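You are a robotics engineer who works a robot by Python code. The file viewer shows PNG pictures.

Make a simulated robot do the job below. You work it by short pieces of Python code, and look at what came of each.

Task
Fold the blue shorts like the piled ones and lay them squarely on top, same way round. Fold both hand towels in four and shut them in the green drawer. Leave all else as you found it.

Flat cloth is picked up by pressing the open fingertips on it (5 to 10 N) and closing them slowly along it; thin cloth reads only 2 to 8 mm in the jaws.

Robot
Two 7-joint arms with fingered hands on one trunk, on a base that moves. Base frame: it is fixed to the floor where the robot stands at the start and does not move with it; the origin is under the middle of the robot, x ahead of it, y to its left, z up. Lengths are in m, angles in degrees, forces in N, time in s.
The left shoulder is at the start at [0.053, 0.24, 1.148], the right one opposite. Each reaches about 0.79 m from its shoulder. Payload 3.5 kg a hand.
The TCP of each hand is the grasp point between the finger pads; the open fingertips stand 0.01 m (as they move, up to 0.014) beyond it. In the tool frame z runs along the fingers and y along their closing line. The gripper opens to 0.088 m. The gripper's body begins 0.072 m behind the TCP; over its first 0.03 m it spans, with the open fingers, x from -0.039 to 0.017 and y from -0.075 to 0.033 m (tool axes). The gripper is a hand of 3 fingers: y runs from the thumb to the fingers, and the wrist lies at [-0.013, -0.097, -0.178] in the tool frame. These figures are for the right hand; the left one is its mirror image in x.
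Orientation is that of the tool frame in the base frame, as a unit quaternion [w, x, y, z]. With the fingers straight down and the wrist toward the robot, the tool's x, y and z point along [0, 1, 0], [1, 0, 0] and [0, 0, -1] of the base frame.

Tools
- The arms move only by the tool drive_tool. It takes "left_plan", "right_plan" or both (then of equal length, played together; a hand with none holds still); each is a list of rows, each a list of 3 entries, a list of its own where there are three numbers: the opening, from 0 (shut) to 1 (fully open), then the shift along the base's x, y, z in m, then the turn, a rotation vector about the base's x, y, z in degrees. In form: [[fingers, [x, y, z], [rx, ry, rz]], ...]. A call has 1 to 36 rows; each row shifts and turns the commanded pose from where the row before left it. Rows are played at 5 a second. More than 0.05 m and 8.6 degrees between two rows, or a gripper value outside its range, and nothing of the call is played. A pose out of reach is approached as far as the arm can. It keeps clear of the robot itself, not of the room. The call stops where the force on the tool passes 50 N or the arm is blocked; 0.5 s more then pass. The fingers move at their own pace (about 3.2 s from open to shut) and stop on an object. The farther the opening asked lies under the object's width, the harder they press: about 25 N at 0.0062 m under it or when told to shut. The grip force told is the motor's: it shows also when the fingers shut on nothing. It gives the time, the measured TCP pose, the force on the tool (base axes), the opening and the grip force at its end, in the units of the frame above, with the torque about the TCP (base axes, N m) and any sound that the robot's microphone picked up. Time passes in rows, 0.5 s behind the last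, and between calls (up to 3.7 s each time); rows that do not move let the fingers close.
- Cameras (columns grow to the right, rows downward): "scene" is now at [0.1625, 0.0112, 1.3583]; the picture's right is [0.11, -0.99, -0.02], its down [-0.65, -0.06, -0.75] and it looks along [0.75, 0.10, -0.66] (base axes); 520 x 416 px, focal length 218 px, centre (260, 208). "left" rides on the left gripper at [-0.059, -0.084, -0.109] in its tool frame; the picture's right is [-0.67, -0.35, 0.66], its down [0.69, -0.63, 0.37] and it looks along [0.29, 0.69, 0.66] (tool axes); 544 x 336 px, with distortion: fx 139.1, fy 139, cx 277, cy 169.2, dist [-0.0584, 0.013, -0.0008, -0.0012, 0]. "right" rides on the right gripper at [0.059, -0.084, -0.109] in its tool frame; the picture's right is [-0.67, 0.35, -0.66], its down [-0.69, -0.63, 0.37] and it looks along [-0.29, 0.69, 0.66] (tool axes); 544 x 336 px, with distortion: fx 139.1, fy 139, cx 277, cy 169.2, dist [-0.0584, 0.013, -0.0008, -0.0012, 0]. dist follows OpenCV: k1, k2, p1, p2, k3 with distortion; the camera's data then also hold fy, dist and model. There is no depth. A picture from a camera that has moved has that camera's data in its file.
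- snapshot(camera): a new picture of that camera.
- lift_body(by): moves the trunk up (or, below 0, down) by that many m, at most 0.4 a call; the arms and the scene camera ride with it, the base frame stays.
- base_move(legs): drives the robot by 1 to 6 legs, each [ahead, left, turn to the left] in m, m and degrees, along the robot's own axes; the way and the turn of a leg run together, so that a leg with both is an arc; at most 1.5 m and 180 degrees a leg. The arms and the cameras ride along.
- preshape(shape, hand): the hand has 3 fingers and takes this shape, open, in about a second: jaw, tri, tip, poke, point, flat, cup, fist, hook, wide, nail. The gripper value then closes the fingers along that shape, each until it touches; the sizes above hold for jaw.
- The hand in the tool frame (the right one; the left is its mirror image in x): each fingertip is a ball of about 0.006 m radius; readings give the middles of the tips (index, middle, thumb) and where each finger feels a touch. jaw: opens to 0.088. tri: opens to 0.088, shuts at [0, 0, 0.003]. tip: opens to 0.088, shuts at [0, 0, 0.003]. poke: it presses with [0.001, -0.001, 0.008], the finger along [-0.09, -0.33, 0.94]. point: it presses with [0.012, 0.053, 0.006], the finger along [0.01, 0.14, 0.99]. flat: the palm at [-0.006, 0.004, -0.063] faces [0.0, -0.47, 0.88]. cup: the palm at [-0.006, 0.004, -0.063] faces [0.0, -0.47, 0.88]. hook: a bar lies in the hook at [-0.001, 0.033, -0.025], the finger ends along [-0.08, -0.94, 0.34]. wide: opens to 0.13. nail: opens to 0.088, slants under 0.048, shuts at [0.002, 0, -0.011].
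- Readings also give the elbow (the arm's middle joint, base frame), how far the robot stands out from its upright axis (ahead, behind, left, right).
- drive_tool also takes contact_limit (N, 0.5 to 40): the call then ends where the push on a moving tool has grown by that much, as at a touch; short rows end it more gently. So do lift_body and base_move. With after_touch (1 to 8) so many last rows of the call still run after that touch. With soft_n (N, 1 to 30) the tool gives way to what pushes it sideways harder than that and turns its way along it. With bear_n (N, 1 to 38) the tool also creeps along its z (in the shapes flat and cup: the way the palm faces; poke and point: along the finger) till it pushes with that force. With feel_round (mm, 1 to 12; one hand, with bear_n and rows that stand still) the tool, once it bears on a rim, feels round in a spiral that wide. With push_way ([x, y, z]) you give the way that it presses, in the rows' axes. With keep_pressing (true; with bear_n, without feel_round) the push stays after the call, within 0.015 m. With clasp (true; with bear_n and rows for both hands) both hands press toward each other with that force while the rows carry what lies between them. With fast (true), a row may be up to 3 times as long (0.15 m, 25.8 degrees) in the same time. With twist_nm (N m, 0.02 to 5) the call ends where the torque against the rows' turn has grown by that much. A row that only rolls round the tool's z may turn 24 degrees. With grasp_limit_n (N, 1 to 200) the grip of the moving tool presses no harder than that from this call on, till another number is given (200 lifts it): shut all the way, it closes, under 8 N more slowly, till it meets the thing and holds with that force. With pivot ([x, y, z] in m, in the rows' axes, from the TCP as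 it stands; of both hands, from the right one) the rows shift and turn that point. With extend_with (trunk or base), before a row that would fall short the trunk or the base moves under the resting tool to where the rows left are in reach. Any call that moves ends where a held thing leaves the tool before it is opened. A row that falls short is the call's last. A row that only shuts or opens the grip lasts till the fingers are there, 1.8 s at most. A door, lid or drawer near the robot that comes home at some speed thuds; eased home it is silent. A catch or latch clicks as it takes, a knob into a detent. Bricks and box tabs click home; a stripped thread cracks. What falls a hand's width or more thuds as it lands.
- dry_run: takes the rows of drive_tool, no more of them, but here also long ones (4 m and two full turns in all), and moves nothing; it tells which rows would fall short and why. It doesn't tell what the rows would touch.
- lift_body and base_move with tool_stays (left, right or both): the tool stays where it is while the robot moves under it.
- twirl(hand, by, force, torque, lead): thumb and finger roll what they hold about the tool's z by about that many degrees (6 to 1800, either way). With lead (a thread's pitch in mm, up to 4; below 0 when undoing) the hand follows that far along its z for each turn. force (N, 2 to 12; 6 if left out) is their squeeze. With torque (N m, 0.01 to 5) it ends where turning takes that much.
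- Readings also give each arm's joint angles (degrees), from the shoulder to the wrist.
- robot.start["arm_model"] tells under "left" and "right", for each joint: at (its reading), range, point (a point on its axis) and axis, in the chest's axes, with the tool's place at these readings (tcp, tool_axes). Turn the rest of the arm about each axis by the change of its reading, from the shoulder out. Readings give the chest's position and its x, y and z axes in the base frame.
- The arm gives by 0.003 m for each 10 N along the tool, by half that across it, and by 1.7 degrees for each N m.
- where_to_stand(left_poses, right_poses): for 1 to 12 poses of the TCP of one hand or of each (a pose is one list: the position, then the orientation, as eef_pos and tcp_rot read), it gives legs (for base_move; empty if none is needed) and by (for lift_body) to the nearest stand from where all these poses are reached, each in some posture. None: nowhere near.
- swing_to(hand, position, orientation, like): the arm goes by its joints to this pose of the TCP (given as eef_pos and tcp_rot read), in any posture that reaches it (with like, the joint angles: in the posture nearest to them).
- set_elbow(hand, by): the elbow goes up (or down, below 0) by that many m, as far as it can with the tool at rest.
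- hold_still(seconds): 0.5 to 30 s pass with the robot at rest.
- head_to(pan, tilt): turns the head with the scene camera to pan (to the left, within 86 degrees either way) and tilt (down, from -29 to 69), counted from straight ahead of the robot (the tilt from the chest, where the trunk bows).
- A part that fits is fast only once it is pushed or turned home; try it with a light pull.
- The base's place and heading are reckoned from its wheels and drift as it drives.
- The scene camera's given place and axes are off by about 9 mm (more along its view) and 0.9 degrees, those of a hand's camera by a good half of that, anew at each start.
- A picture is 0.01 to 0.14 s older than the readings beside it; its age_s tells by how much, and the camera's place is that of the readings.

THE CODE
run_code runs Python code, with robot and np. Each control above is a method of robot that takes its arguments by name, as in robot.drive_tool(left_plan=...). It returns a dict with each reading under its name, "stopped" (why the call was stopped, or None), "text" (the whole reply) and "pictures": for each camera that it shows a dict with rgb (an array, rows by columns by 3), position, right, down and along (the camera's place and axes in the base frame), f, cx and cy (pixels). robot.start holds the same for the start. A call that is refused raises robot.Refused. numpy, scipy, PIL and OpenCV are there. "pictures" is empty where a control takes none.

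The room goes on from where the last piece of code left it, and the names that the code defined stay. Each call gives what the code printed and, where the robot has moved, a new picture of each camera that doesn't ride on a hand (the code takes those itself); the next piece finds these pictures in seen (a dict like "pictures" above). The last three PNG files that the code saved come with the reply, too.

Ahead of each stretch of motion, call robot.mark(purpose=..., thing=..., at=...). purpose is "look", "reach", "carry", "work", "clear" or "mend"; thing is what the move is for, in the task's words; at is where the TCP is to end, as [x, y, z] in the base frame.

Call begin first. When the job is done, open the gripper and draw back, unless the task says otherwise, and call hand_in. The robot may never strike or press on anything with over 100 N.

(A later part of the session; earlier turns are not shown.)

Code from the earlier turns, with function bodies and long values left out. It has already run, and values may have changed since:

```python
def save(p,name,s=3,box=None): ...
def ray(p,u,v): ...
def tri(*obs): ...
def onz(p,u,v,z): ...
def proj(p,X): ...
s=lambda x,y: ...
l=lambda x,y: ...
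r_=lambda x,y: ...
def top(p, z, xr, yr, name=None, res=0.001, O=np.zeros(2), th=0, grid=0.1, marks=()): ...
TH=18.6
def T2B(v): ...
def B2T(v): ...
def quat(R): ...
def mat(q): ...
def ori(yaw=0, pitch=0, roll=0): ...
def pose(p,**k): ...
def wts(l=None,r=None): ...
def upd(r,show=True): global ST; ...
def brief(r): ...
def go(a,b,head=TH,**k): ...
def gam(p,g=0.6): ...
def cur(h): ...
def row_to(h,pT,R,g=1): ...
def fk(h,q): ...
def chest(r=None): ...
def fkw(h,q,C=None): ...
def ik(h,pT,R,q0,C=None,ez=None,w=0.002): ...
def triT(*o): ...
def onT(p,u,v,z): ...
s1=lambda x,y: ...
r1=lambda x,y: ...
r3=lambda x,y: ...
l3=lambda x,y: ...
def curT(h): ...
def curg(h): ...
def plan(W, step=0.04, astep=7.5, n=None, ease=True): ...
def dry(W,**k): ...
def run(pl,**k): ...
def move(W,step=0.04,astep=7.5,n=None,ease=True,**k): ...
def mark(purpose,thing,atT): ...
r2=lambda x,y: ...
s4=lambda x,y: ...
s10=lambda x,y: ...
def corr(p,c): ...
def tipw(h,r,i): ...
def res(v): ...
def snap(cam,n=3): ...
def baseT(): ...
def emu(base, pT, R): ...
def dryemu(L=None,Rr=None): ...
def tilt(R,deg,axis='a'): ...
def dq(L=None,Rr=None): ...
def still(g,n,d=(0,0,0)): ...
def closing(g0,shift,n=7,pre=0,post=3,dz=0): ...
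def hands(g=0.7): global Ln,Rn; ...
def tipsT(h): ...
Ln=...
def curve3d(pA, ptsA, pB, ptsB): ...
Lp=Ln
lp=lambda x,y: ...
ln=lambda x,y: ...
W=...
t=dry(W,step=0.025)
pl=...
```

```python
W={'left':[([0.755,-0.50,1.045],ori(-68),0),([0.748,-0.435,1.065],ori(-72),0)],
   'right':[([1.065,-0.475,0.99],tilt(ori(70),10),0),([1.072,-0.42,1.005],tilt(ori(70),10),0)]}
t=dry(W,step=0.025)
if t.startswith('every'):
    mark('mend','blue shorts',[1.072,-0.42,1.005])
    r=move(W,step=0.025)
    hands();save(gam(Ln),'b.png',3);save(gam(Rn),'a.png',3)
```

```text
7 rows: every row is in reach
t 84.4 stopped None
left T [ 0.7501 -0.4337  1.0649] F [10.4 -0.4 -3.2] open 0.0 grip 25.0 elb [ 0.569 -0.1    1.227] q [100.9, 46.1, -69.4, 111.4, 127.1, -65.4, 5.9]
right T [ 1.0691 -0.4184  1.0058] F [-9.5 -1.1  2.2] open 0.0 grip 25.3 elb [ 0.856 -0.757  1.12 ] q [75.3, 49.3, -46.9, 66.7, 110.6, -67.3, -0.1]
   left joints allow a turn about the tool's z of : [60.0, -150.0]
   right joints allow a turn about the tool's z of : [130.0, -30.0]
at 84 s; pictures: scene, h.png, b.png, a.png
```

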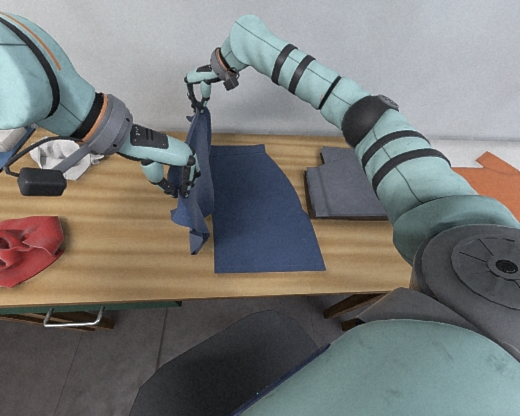

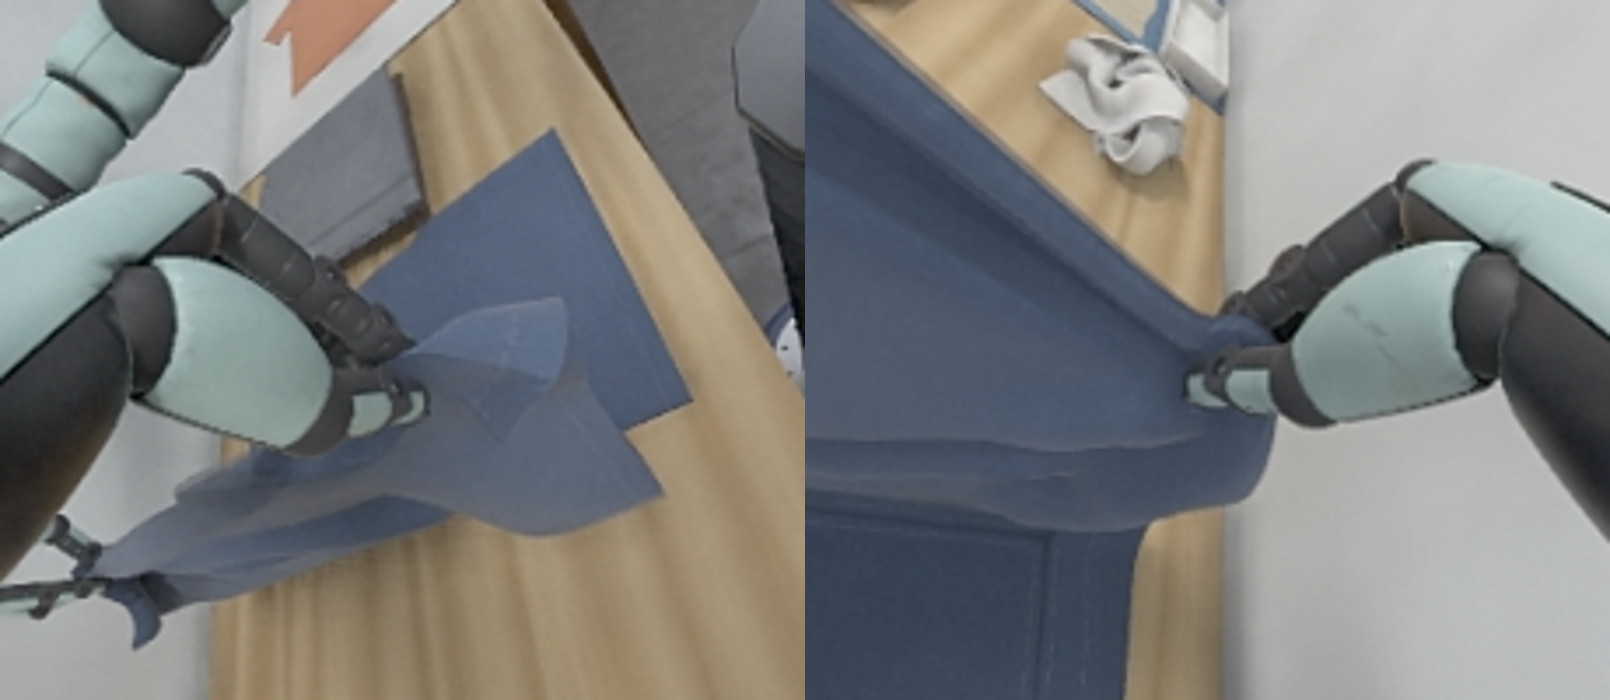

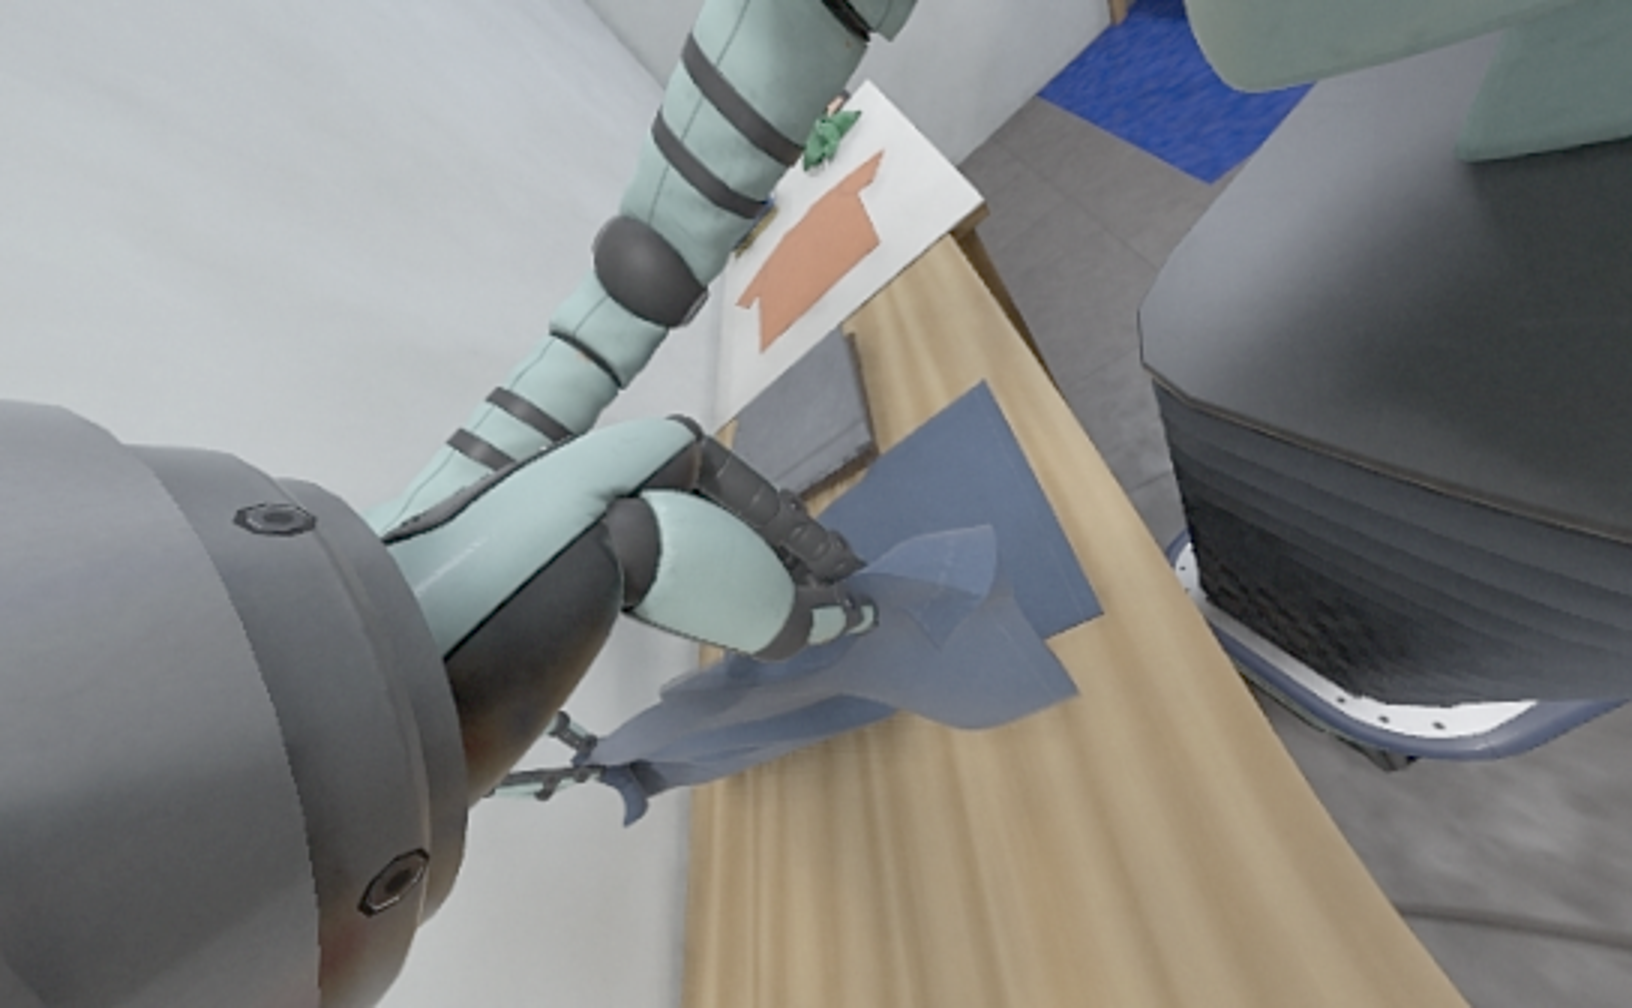

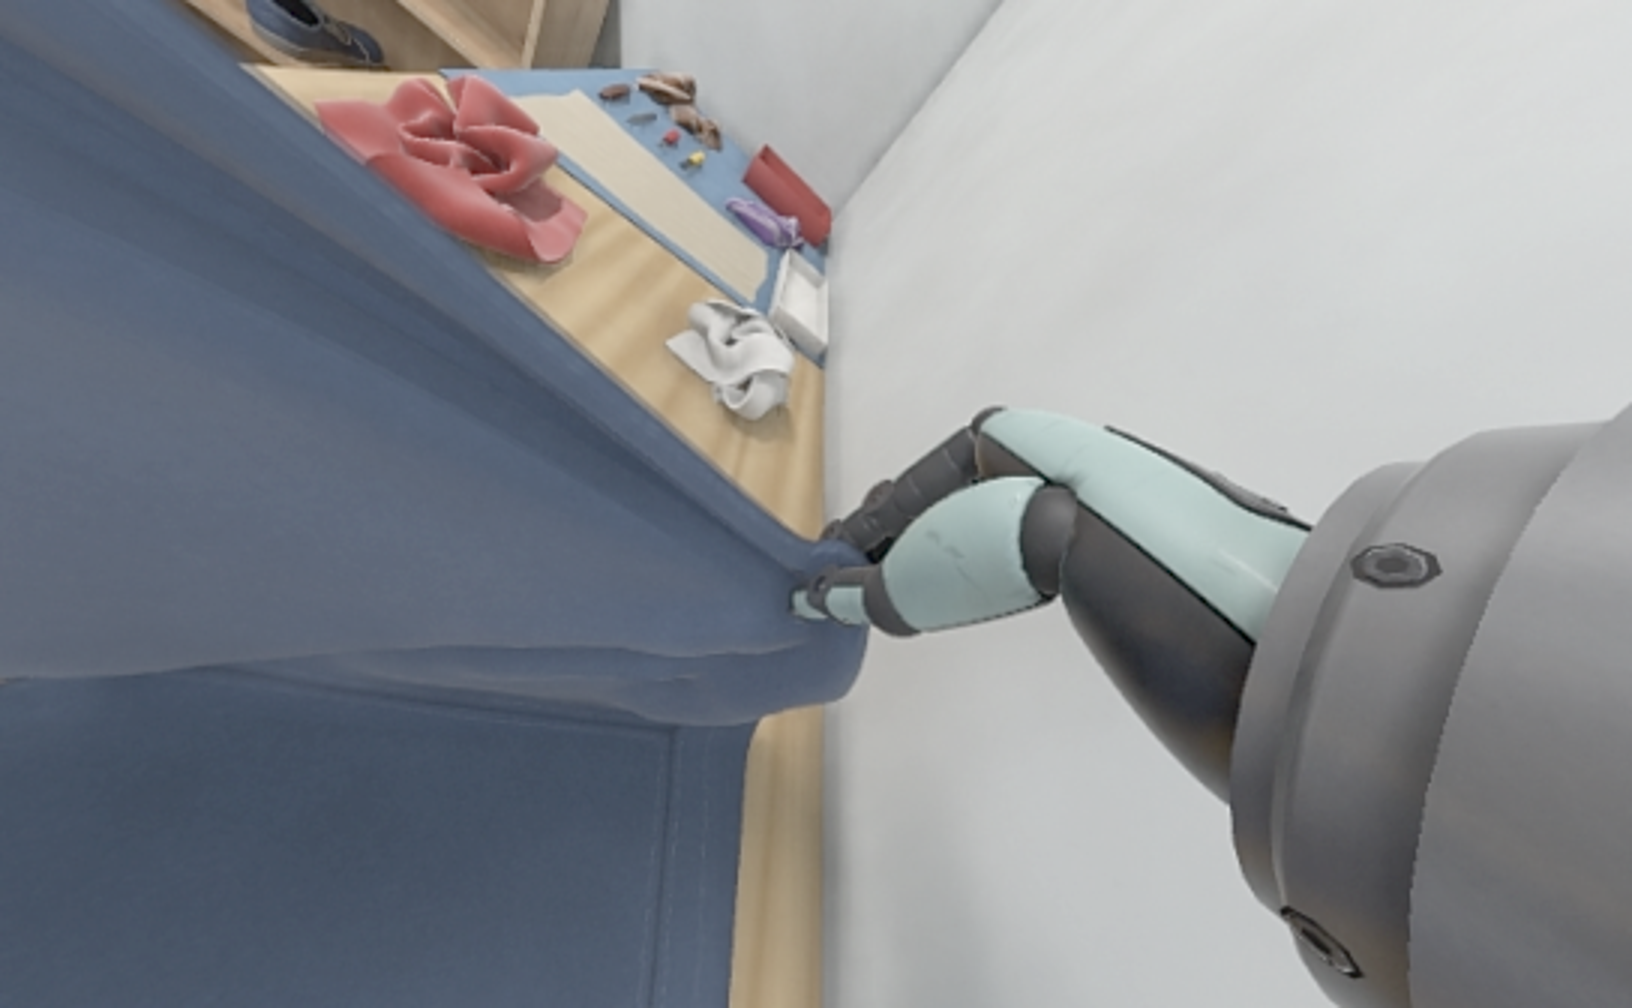

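```python
W={'left':[([0.768,-0.485,1.056],tilt(ori(-68),5),0),([0.773,-0.57,0.988],tilt(ori(-66),12),0),([0.775,-0.65,0.908],tilt(ori(-64),10),0),([0.777,-0.708,0.828],tilt(ori(-62),-3),0)],
   'right':[([1.064,-0.455,0.992],tilt(ori(70),18),0),([1.066,-0.515,0.948],tilt(ori(70),27),0),([1.068,-0.578,0.893],tilt(ori(68),33),0),([1.066,-0.626,0.832],tilt(ori(66),35),0)]}
t=dry(W,step=0.025)
if t.startswith('every'):
    mark('work','blue shorts',[1.066,-0.626,0.832])
    r=move(W,step=0.025)
    hands();save(gam(Ln),'b.png',3);save(gam(Rn),'a.png',3)
```

```text
17 rows: every row is in reach
t 92.1 stopped None
left T [ 0.7749 -0.7089  0.8279] F [ 1.4 -0.3 -0.5] open 0.0 grip 24.9 elb [ 0.648 -0.35   1.091] q [92.7, -11.0, -91.1, 71.1, 78.4, -41.1, 34.8]
right T [ 1.0693 -0.6273  0.8317] F [-0.7 -0.8 -0.8] open 0.0 grip 25.6 elb [ 0.763 -0.874  0.981] q [31.3, 50.5, -13.6, 59.7, 141.3, -64.6, -53.1]
   left joints allow a turn about the tool's z of : [0.0, 0.0]
   right joints allow a turn about the tool's z of : [40.0, -30.0]
at 92 s; pictures: scene, h.png, b.png, a.png
```

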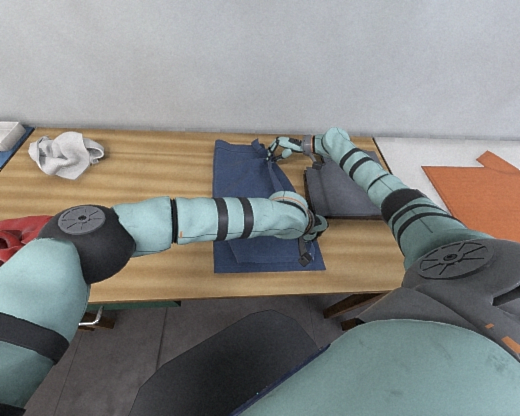

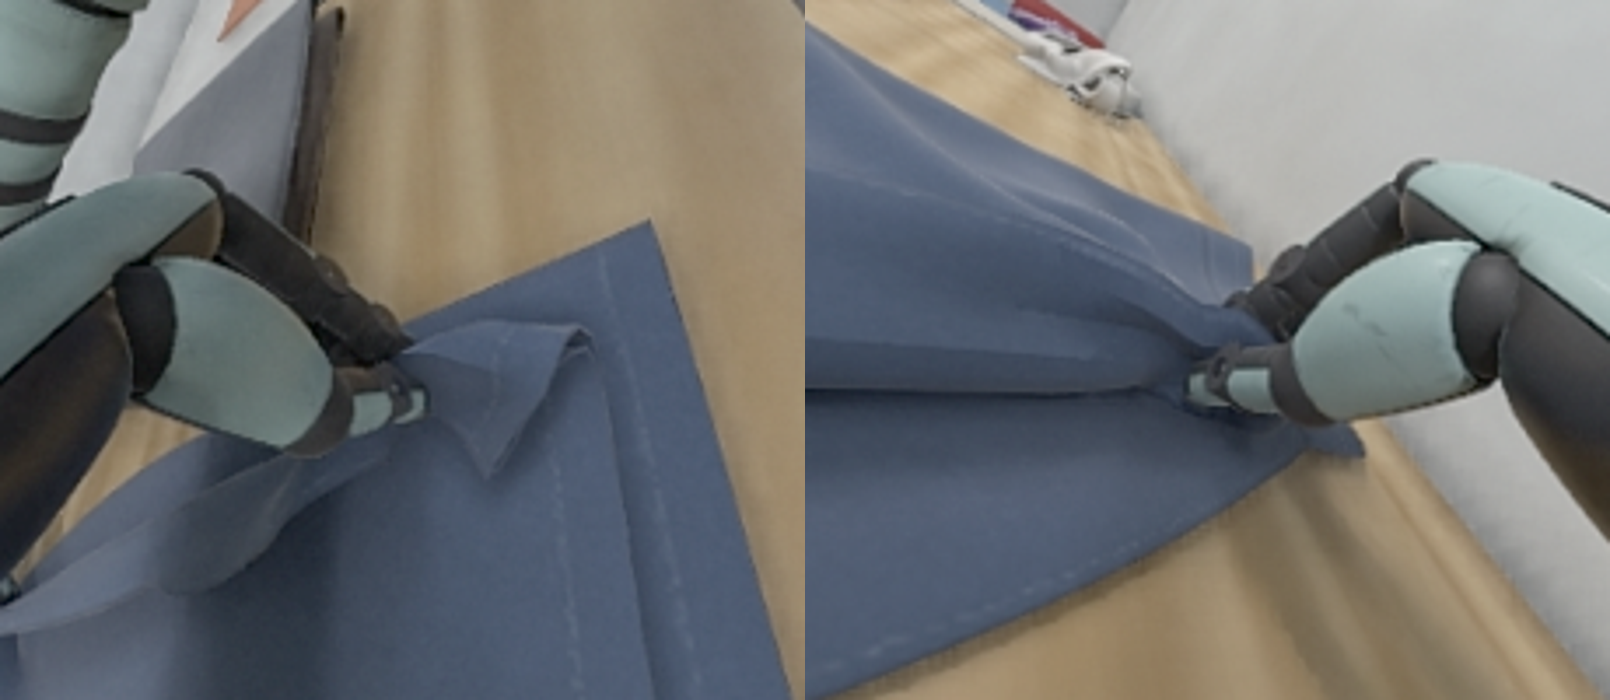

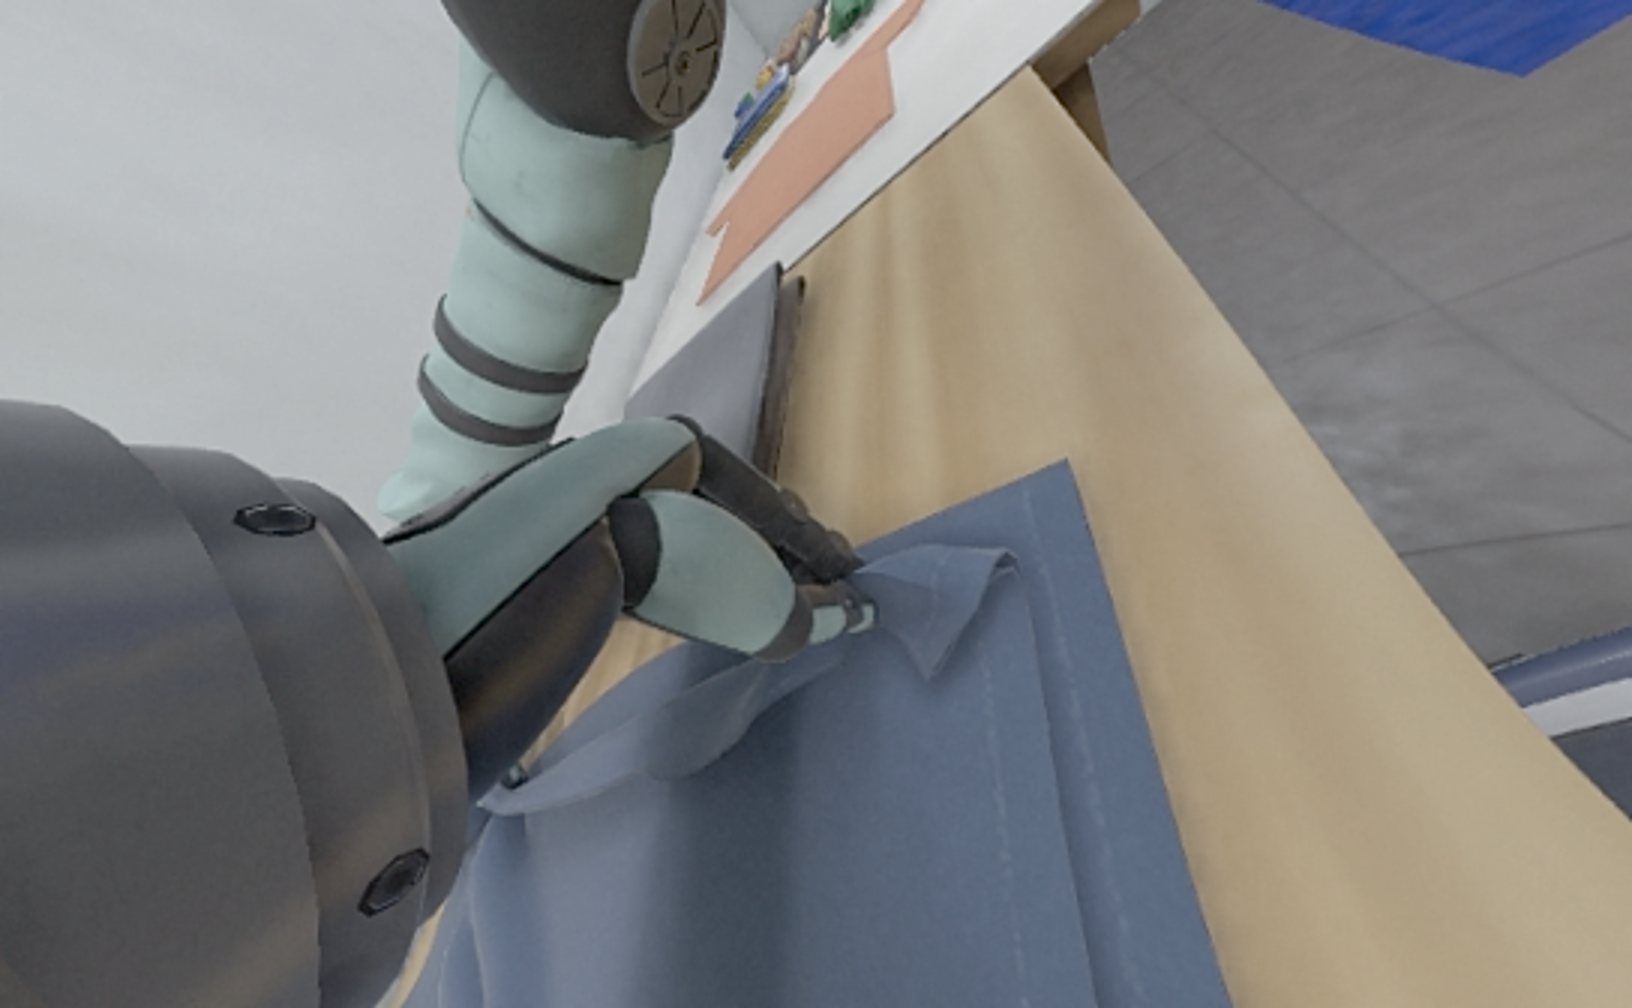

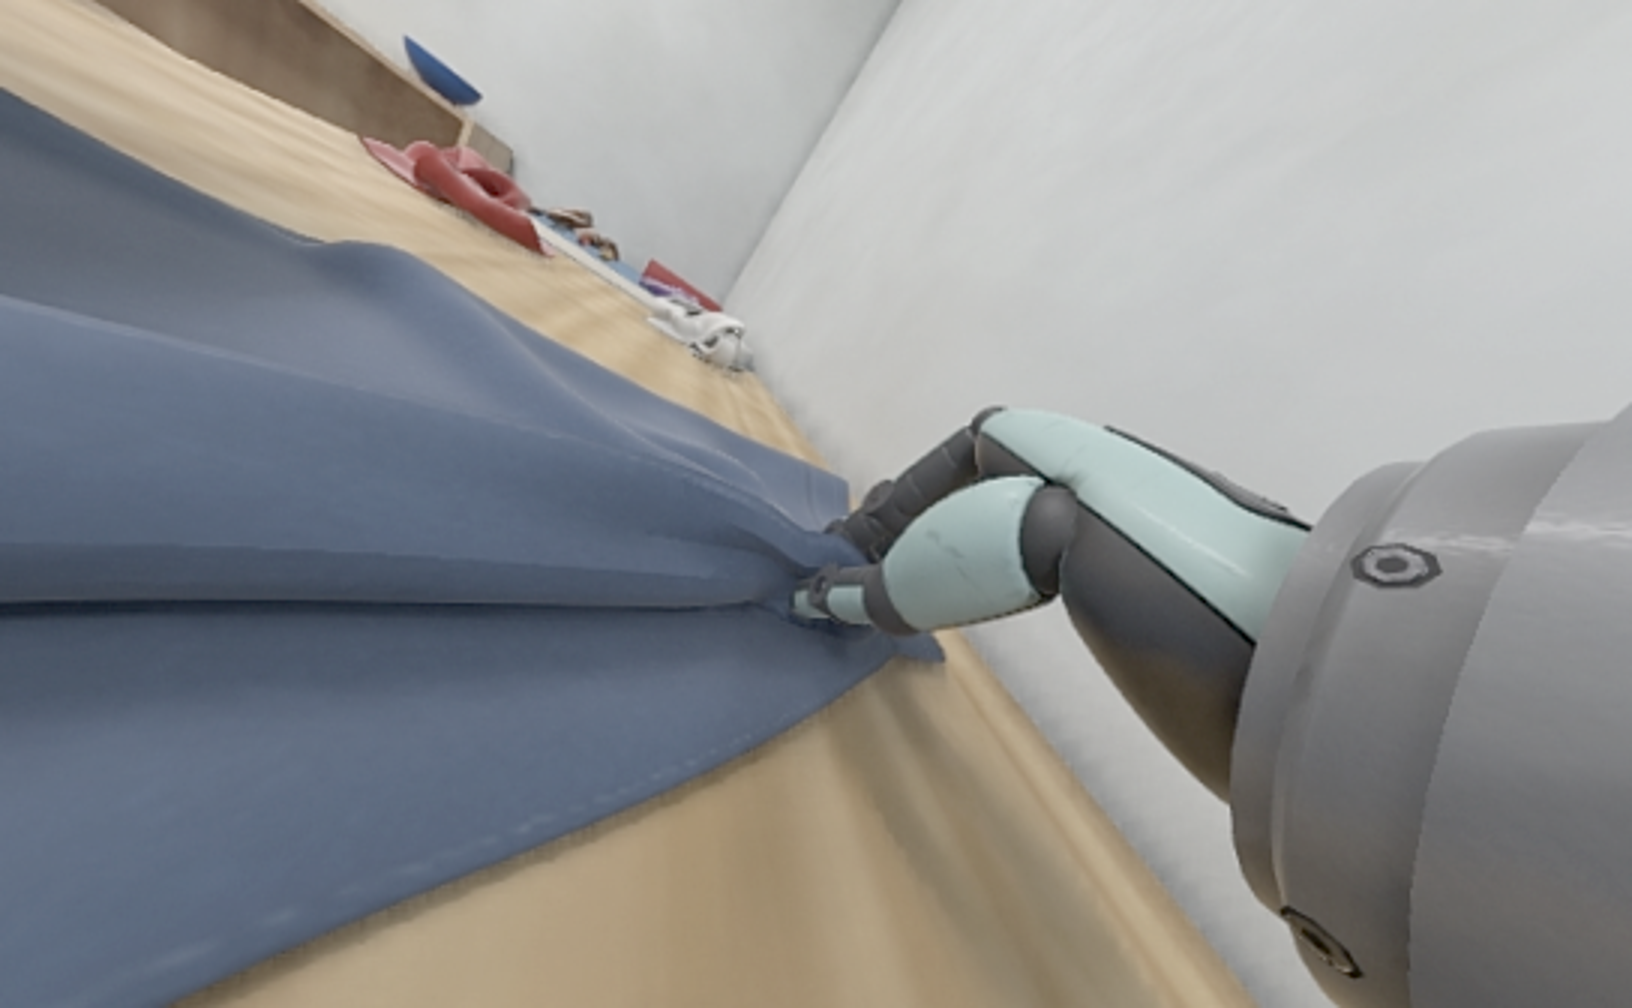

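```python
W={'left':[([0.765,-0.708,0.832],tilt(ori(-62),-4),0),([0.752,-0.712,0.826],tilt(ori(-58),-6),0)],
   'right':[([1.056,-0.63,0.838],tilt(ori(64),38),0),([1.044,-0.636,0.835],tilt(ori(60),40),0)]}
t=dry(W,step=0.008)
if t.startswith('every'):
    mark('work','blue shorts',[1.044,-0.636,0.835])
    r=move(W,step=0.008)
    hands();S6=snap('scene',5);top(gam(S6),0.807,(0.65,1.22),(-0.85,-0.3),'c.png',th=TH,grid=0.05,res=0.0006)
    top(gam(Ln),0.807,(0.65,1.0),(-0.85,-0.4),'b.png',th=TH,grid=0.05,res=0.0005)
```

```text
5 rows: every row is in reach
t 93.7 stopped None
left T [ 0.7526 -0.7124  0.8261] F [ 1.1  1.5 -0.1] open 0.0 grip 25.1 elb [ 0.645 -0.335  1.075] q [88.5, -8.9, -90.9, 79.2, 63.2, -43.3, 51.8]
right T [ 1.0437 -0.6366  0.8357] F [ 0.7 -0.3 -0.9] open 0.0 grip 24.7 elb [ 0.731 -0.898  0.965] q [22.2, 50.1, -7.9, 68.9, 141.2, -59.8, -49.3]
   left joints allow a turn about the tool's z of : [10.0, -30.0]
   right joints allow a turn about the tool's z of : [40.0, -50.0]
at 94 s; pictures: scene, h.png, c.png, b.png
```

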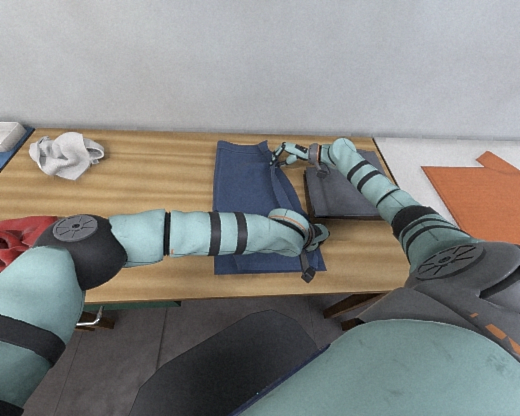

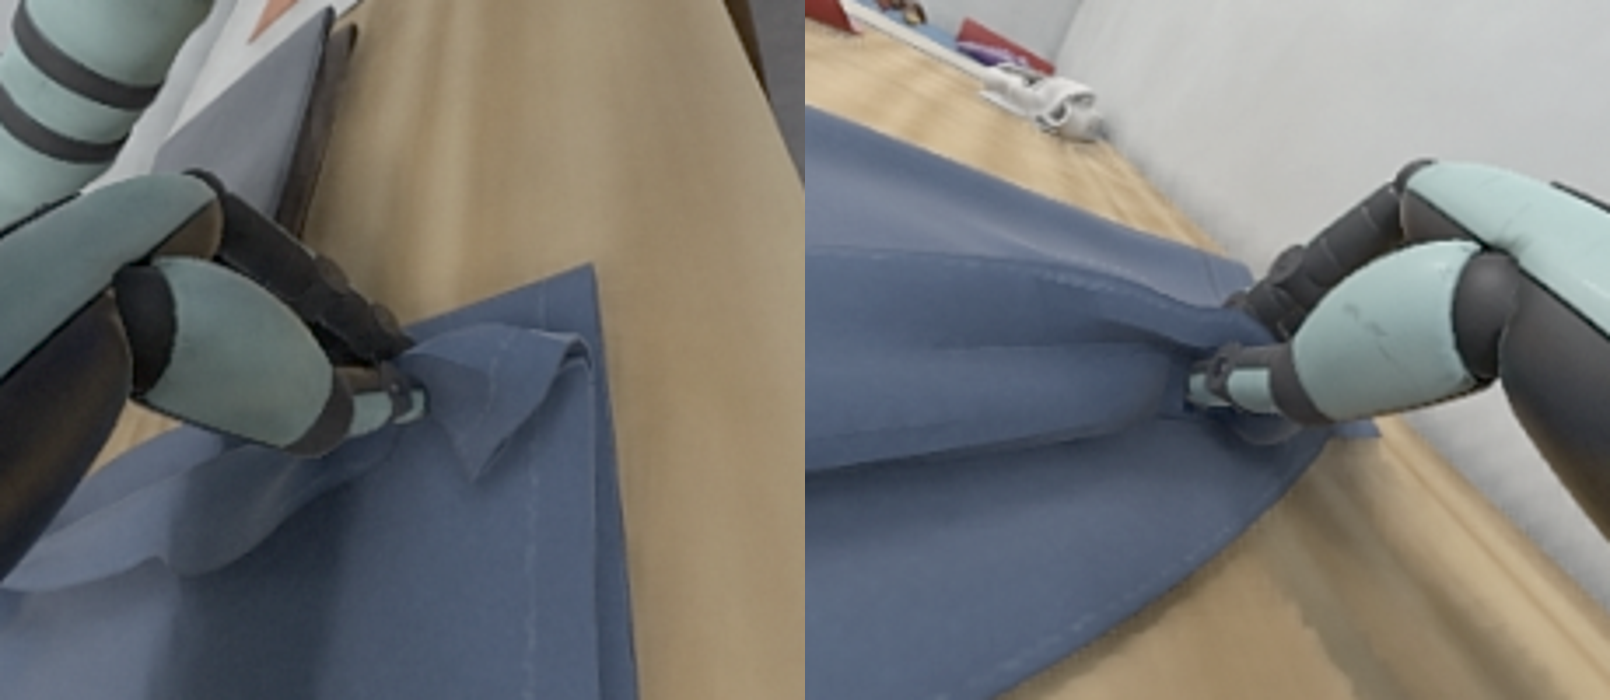

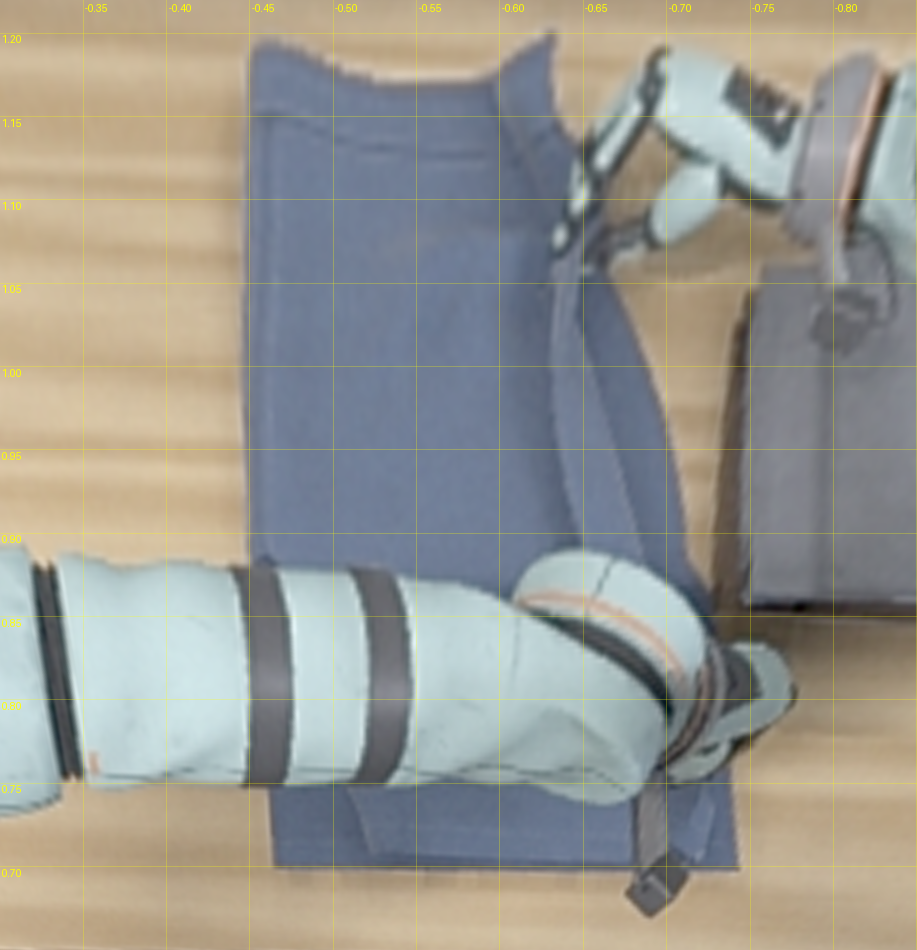

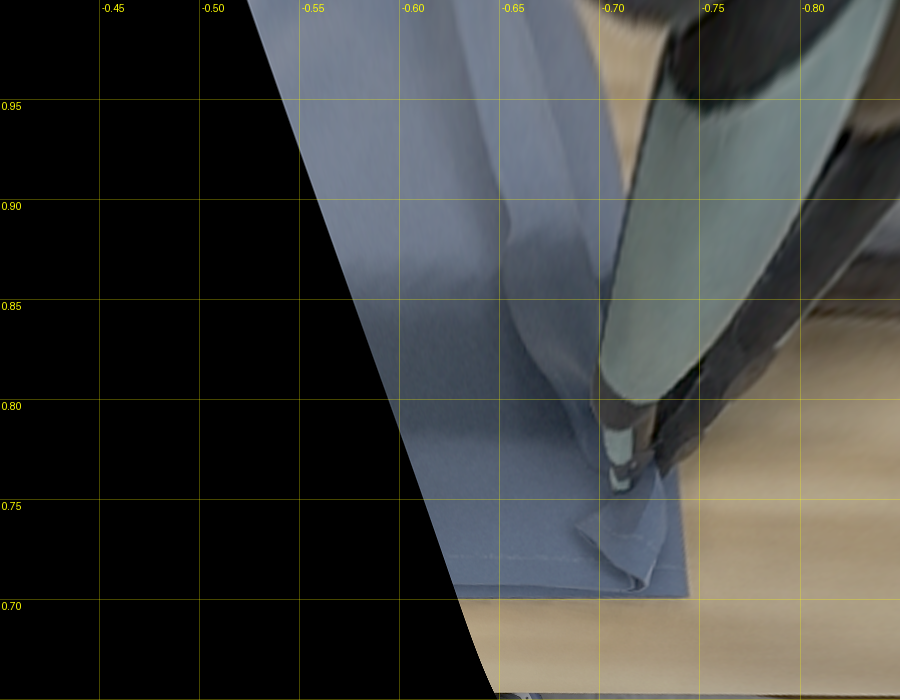

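```python
W={'left':[([0.752,-0.63,0.93],tilt(ori(-64),5),0),([0.752,-0.50,1.035],tilt(ori(-70),0),0),([0.752,-0.395,1.062],tilt(ori(-76),0),0)],
   'right':[([1.046,-0.57,0.90],tilt(ori(66),28),0),([1.047,-0.49,0.97],tilt(ori(70),15),0),([1.047,-0.425,0.99],tilt(ori(70),10),0)]}
t=dry(W,step=0.035)
if t.startswith('every'):
    mark('mend','blue shorts',[1.047,-0.425,0.99])
    r=move(W,step=0.035)
    hands();save(gam(Ln),'b.png',6,(170,120,420,290));S6=snap('scene',5);save(gam(S6),'a.png',7,(150,90,340,290))
```

```text
14 rows: every row is in reach
t 97.4 stopped None
left T [ 0.7521 -0.3947  1.0621] F [ 0.8 -1.1 -1.7] open 0.0 grip 25.5 elb [ 0.553 -0.081  1.209] q [96.0, 49.6, -65.6, 109.3, 133.8, -72.2, -3.3]
right T [ 1.0471 -0.4249  0.9899] F [-1.1  0.9  0.4] open 0.0 grip 24.6 elb [ 0.852 -0.777  1.102] q [70.1, 51.3, -44.3, 76.0, 104.6, -66.2, 5.6]
   left joints allow a turn about the tool's z of : [50.0, -170.0]
   right joints allow a turn about the tool's z of : [150.0, -50.0]
at 98 s; pictures: scene, h.png, b.png, a.png
```

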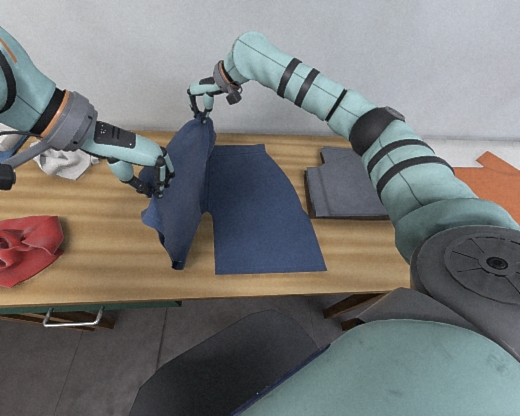

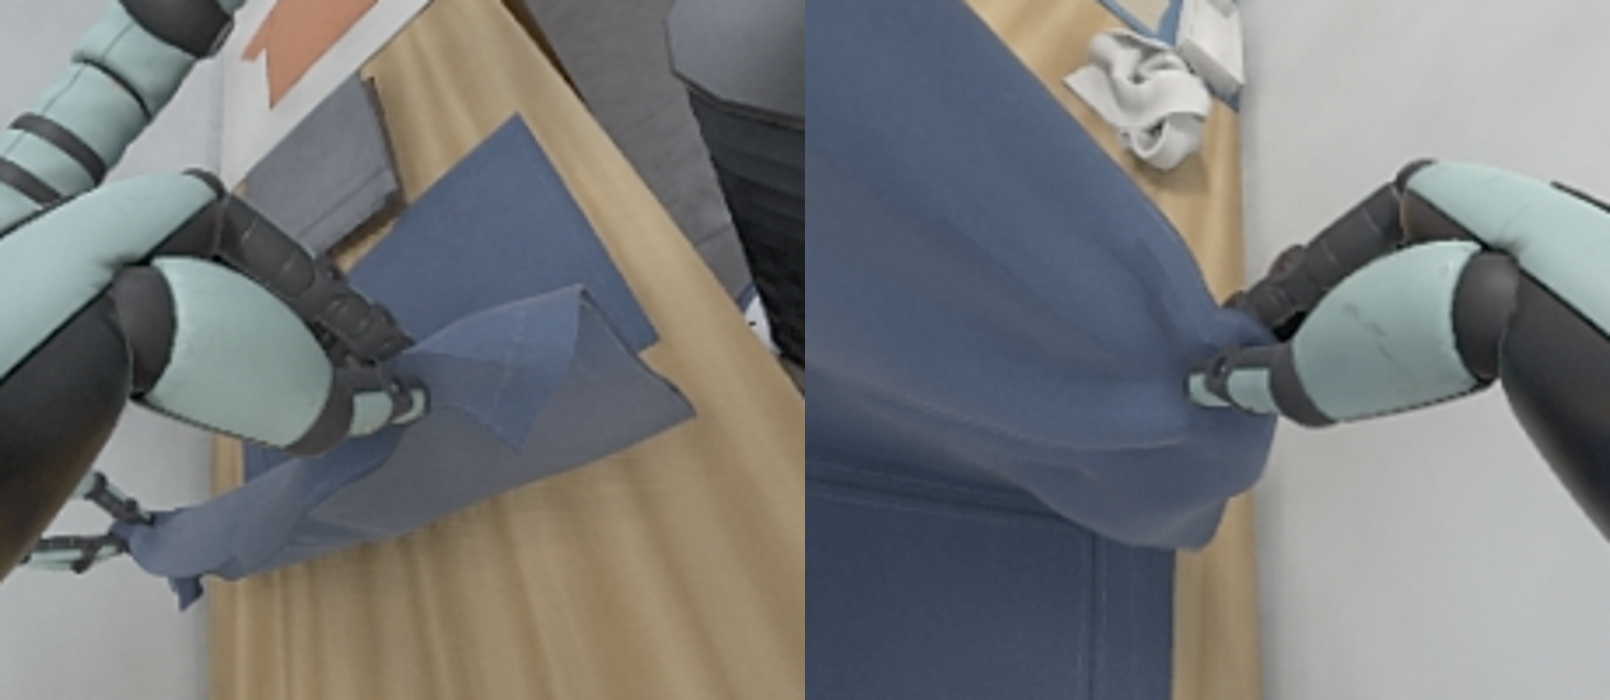

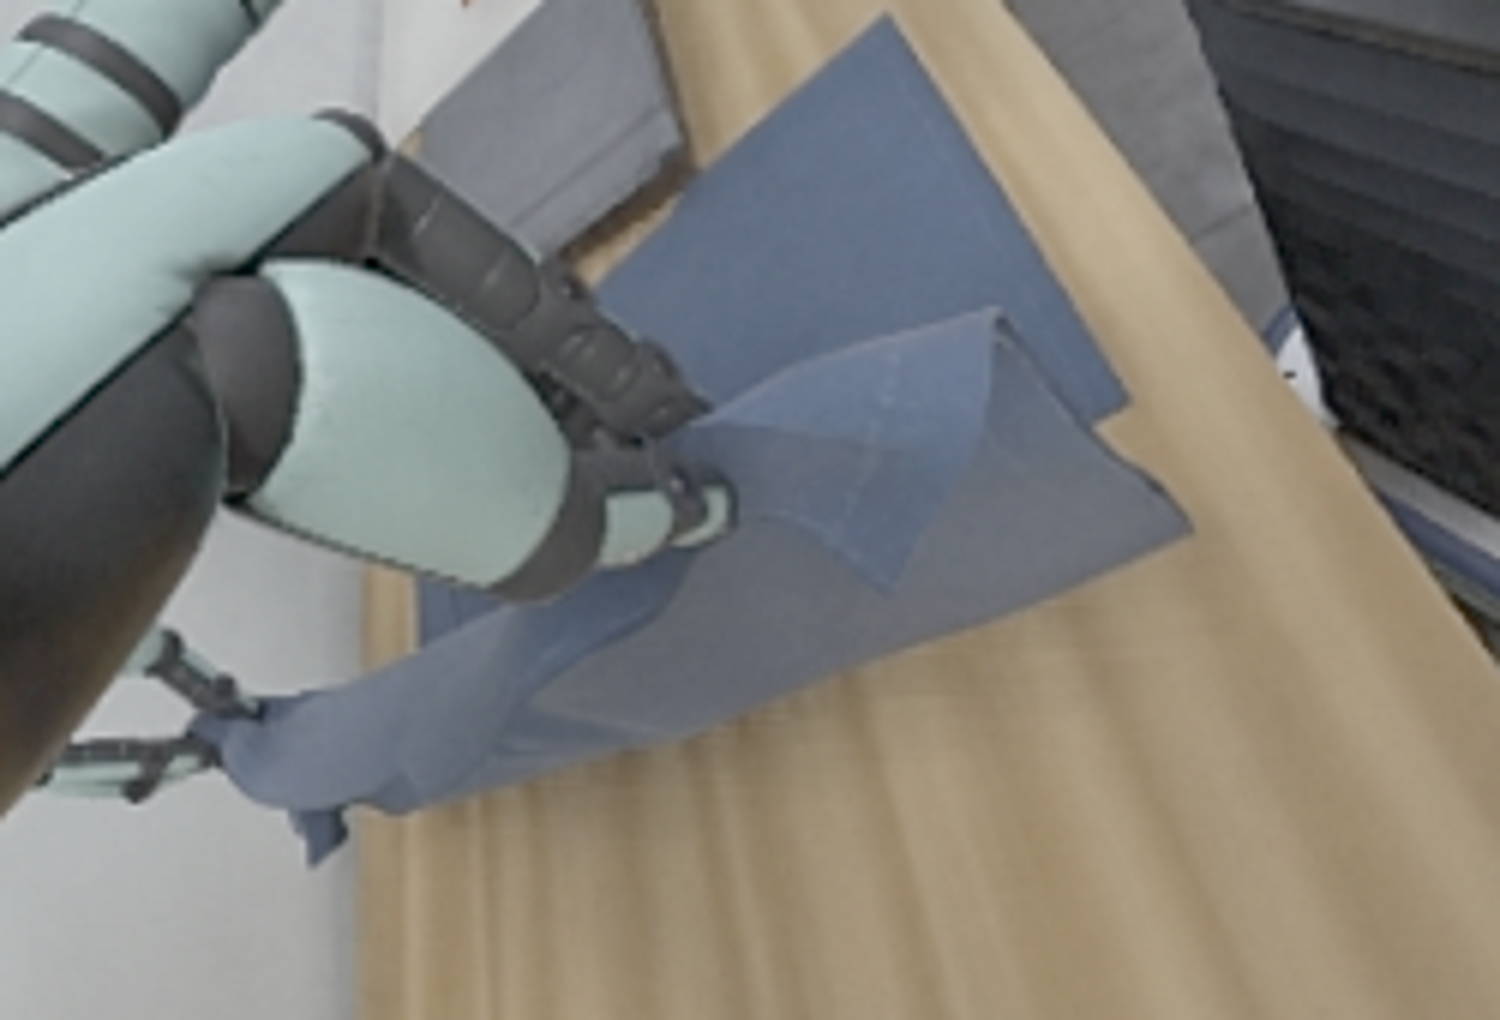

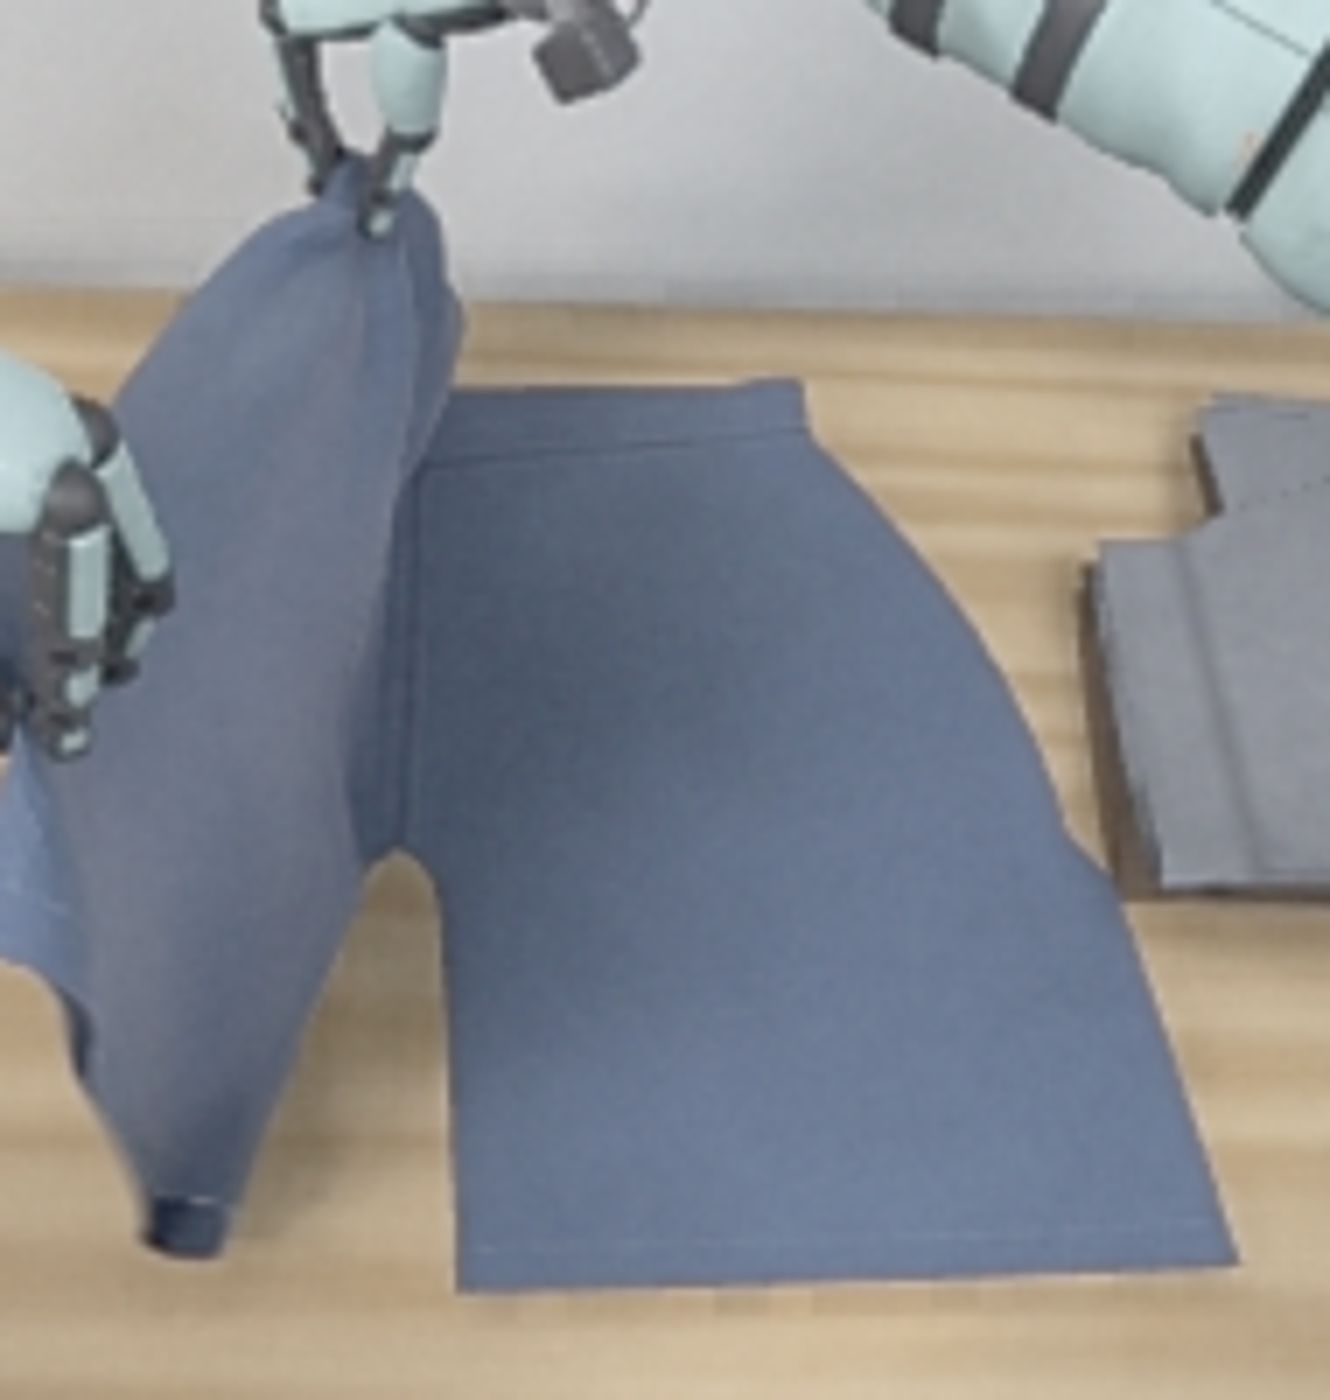

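```python
print('corner',triT((Ln,170+1193/6-.5,120+530/6-.5),(S6,150+160/7-.5,90+1250/7-.5)),'crotch',onT(S6,150+400/7-.5,90+848/7-.5,0.803),'T',onT(S6,150+412/7-.5,90+468/7-.5,0.803),'inner',onT(S6,150+457/7-.5,90+1290/7-.5,0.803),'outer',onT(S6,150+1240/7-.5,90+1265/7-.5,0.803))
W={'left':[([0.752,-0.385,1.03],ori(-76),0),([0.752,-0.43,1.008],ori(-74),0),([0.752,-0.51,1.005],tilt(ori(-70),5),0),([0.752,-0.585,0.998],tilt(ori(-66),10),0)],
   'right':[([1.047,-0.425,0.977],tilt(ori(70),12),0),([1.046,-0.445,0.967],tilt(ori(70),15),0),([1.046,-0.485,0.96],tilt(ori(70),20),0),([1.045,-0.525,0.948],tilt(ori(68),26),0)]}
t=dry(W,step=0.02)
if t.startswith('every'):
    mark('work','blue shorts',[1.045,-0.525,0.948])
    r=move(W,step=0.02)
    hands();save(gam(Ln),'b.png',6,(170,120,420,320));S6=snap('scene',5);save(gam(S6),'a.png',7,(150,90,340,290))
```

```text
corner (array([ 0.696 , -0.3912,  0.8895]), [0.0072, 0.0072]) crotch [ 0.8862 -0.4313  0.803 ] T [ 1.1118 -0.4208  0.803 ] inner [ 0.7018 -0.4641  0.803 ] outer [ 0.6994 -0.7441  0.803 ]
14 rows: every row is in reach
t 103.6 stopped None
left T [ 0.7517 -0.5855  0.9977] F [-0.3  1.4 -0.7] open 0.0 grip 24.5 elb [ 0.648 -0.249  1.235] q [112.1, 15.7, -80.1, 100.3, 105.7, -63.3, 35.5]
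right T [ 1.0449 -0.5245  0.9473] F [-0.4  0.3  0. ] open 0.0 grip 25.0 elb [ 0.8   -0.876  1.046] q [43.9, 60.4, -27.5, 84.5, 118.6, -51.6, -18.7]
   left joints allow a turn about the tool's z of : [70.0, -40.0]
   right joints allow a turn about the tool's z of : [20.0, -80.0]
at 104 s; pictures: scene, h.png, b.png, a.png
```

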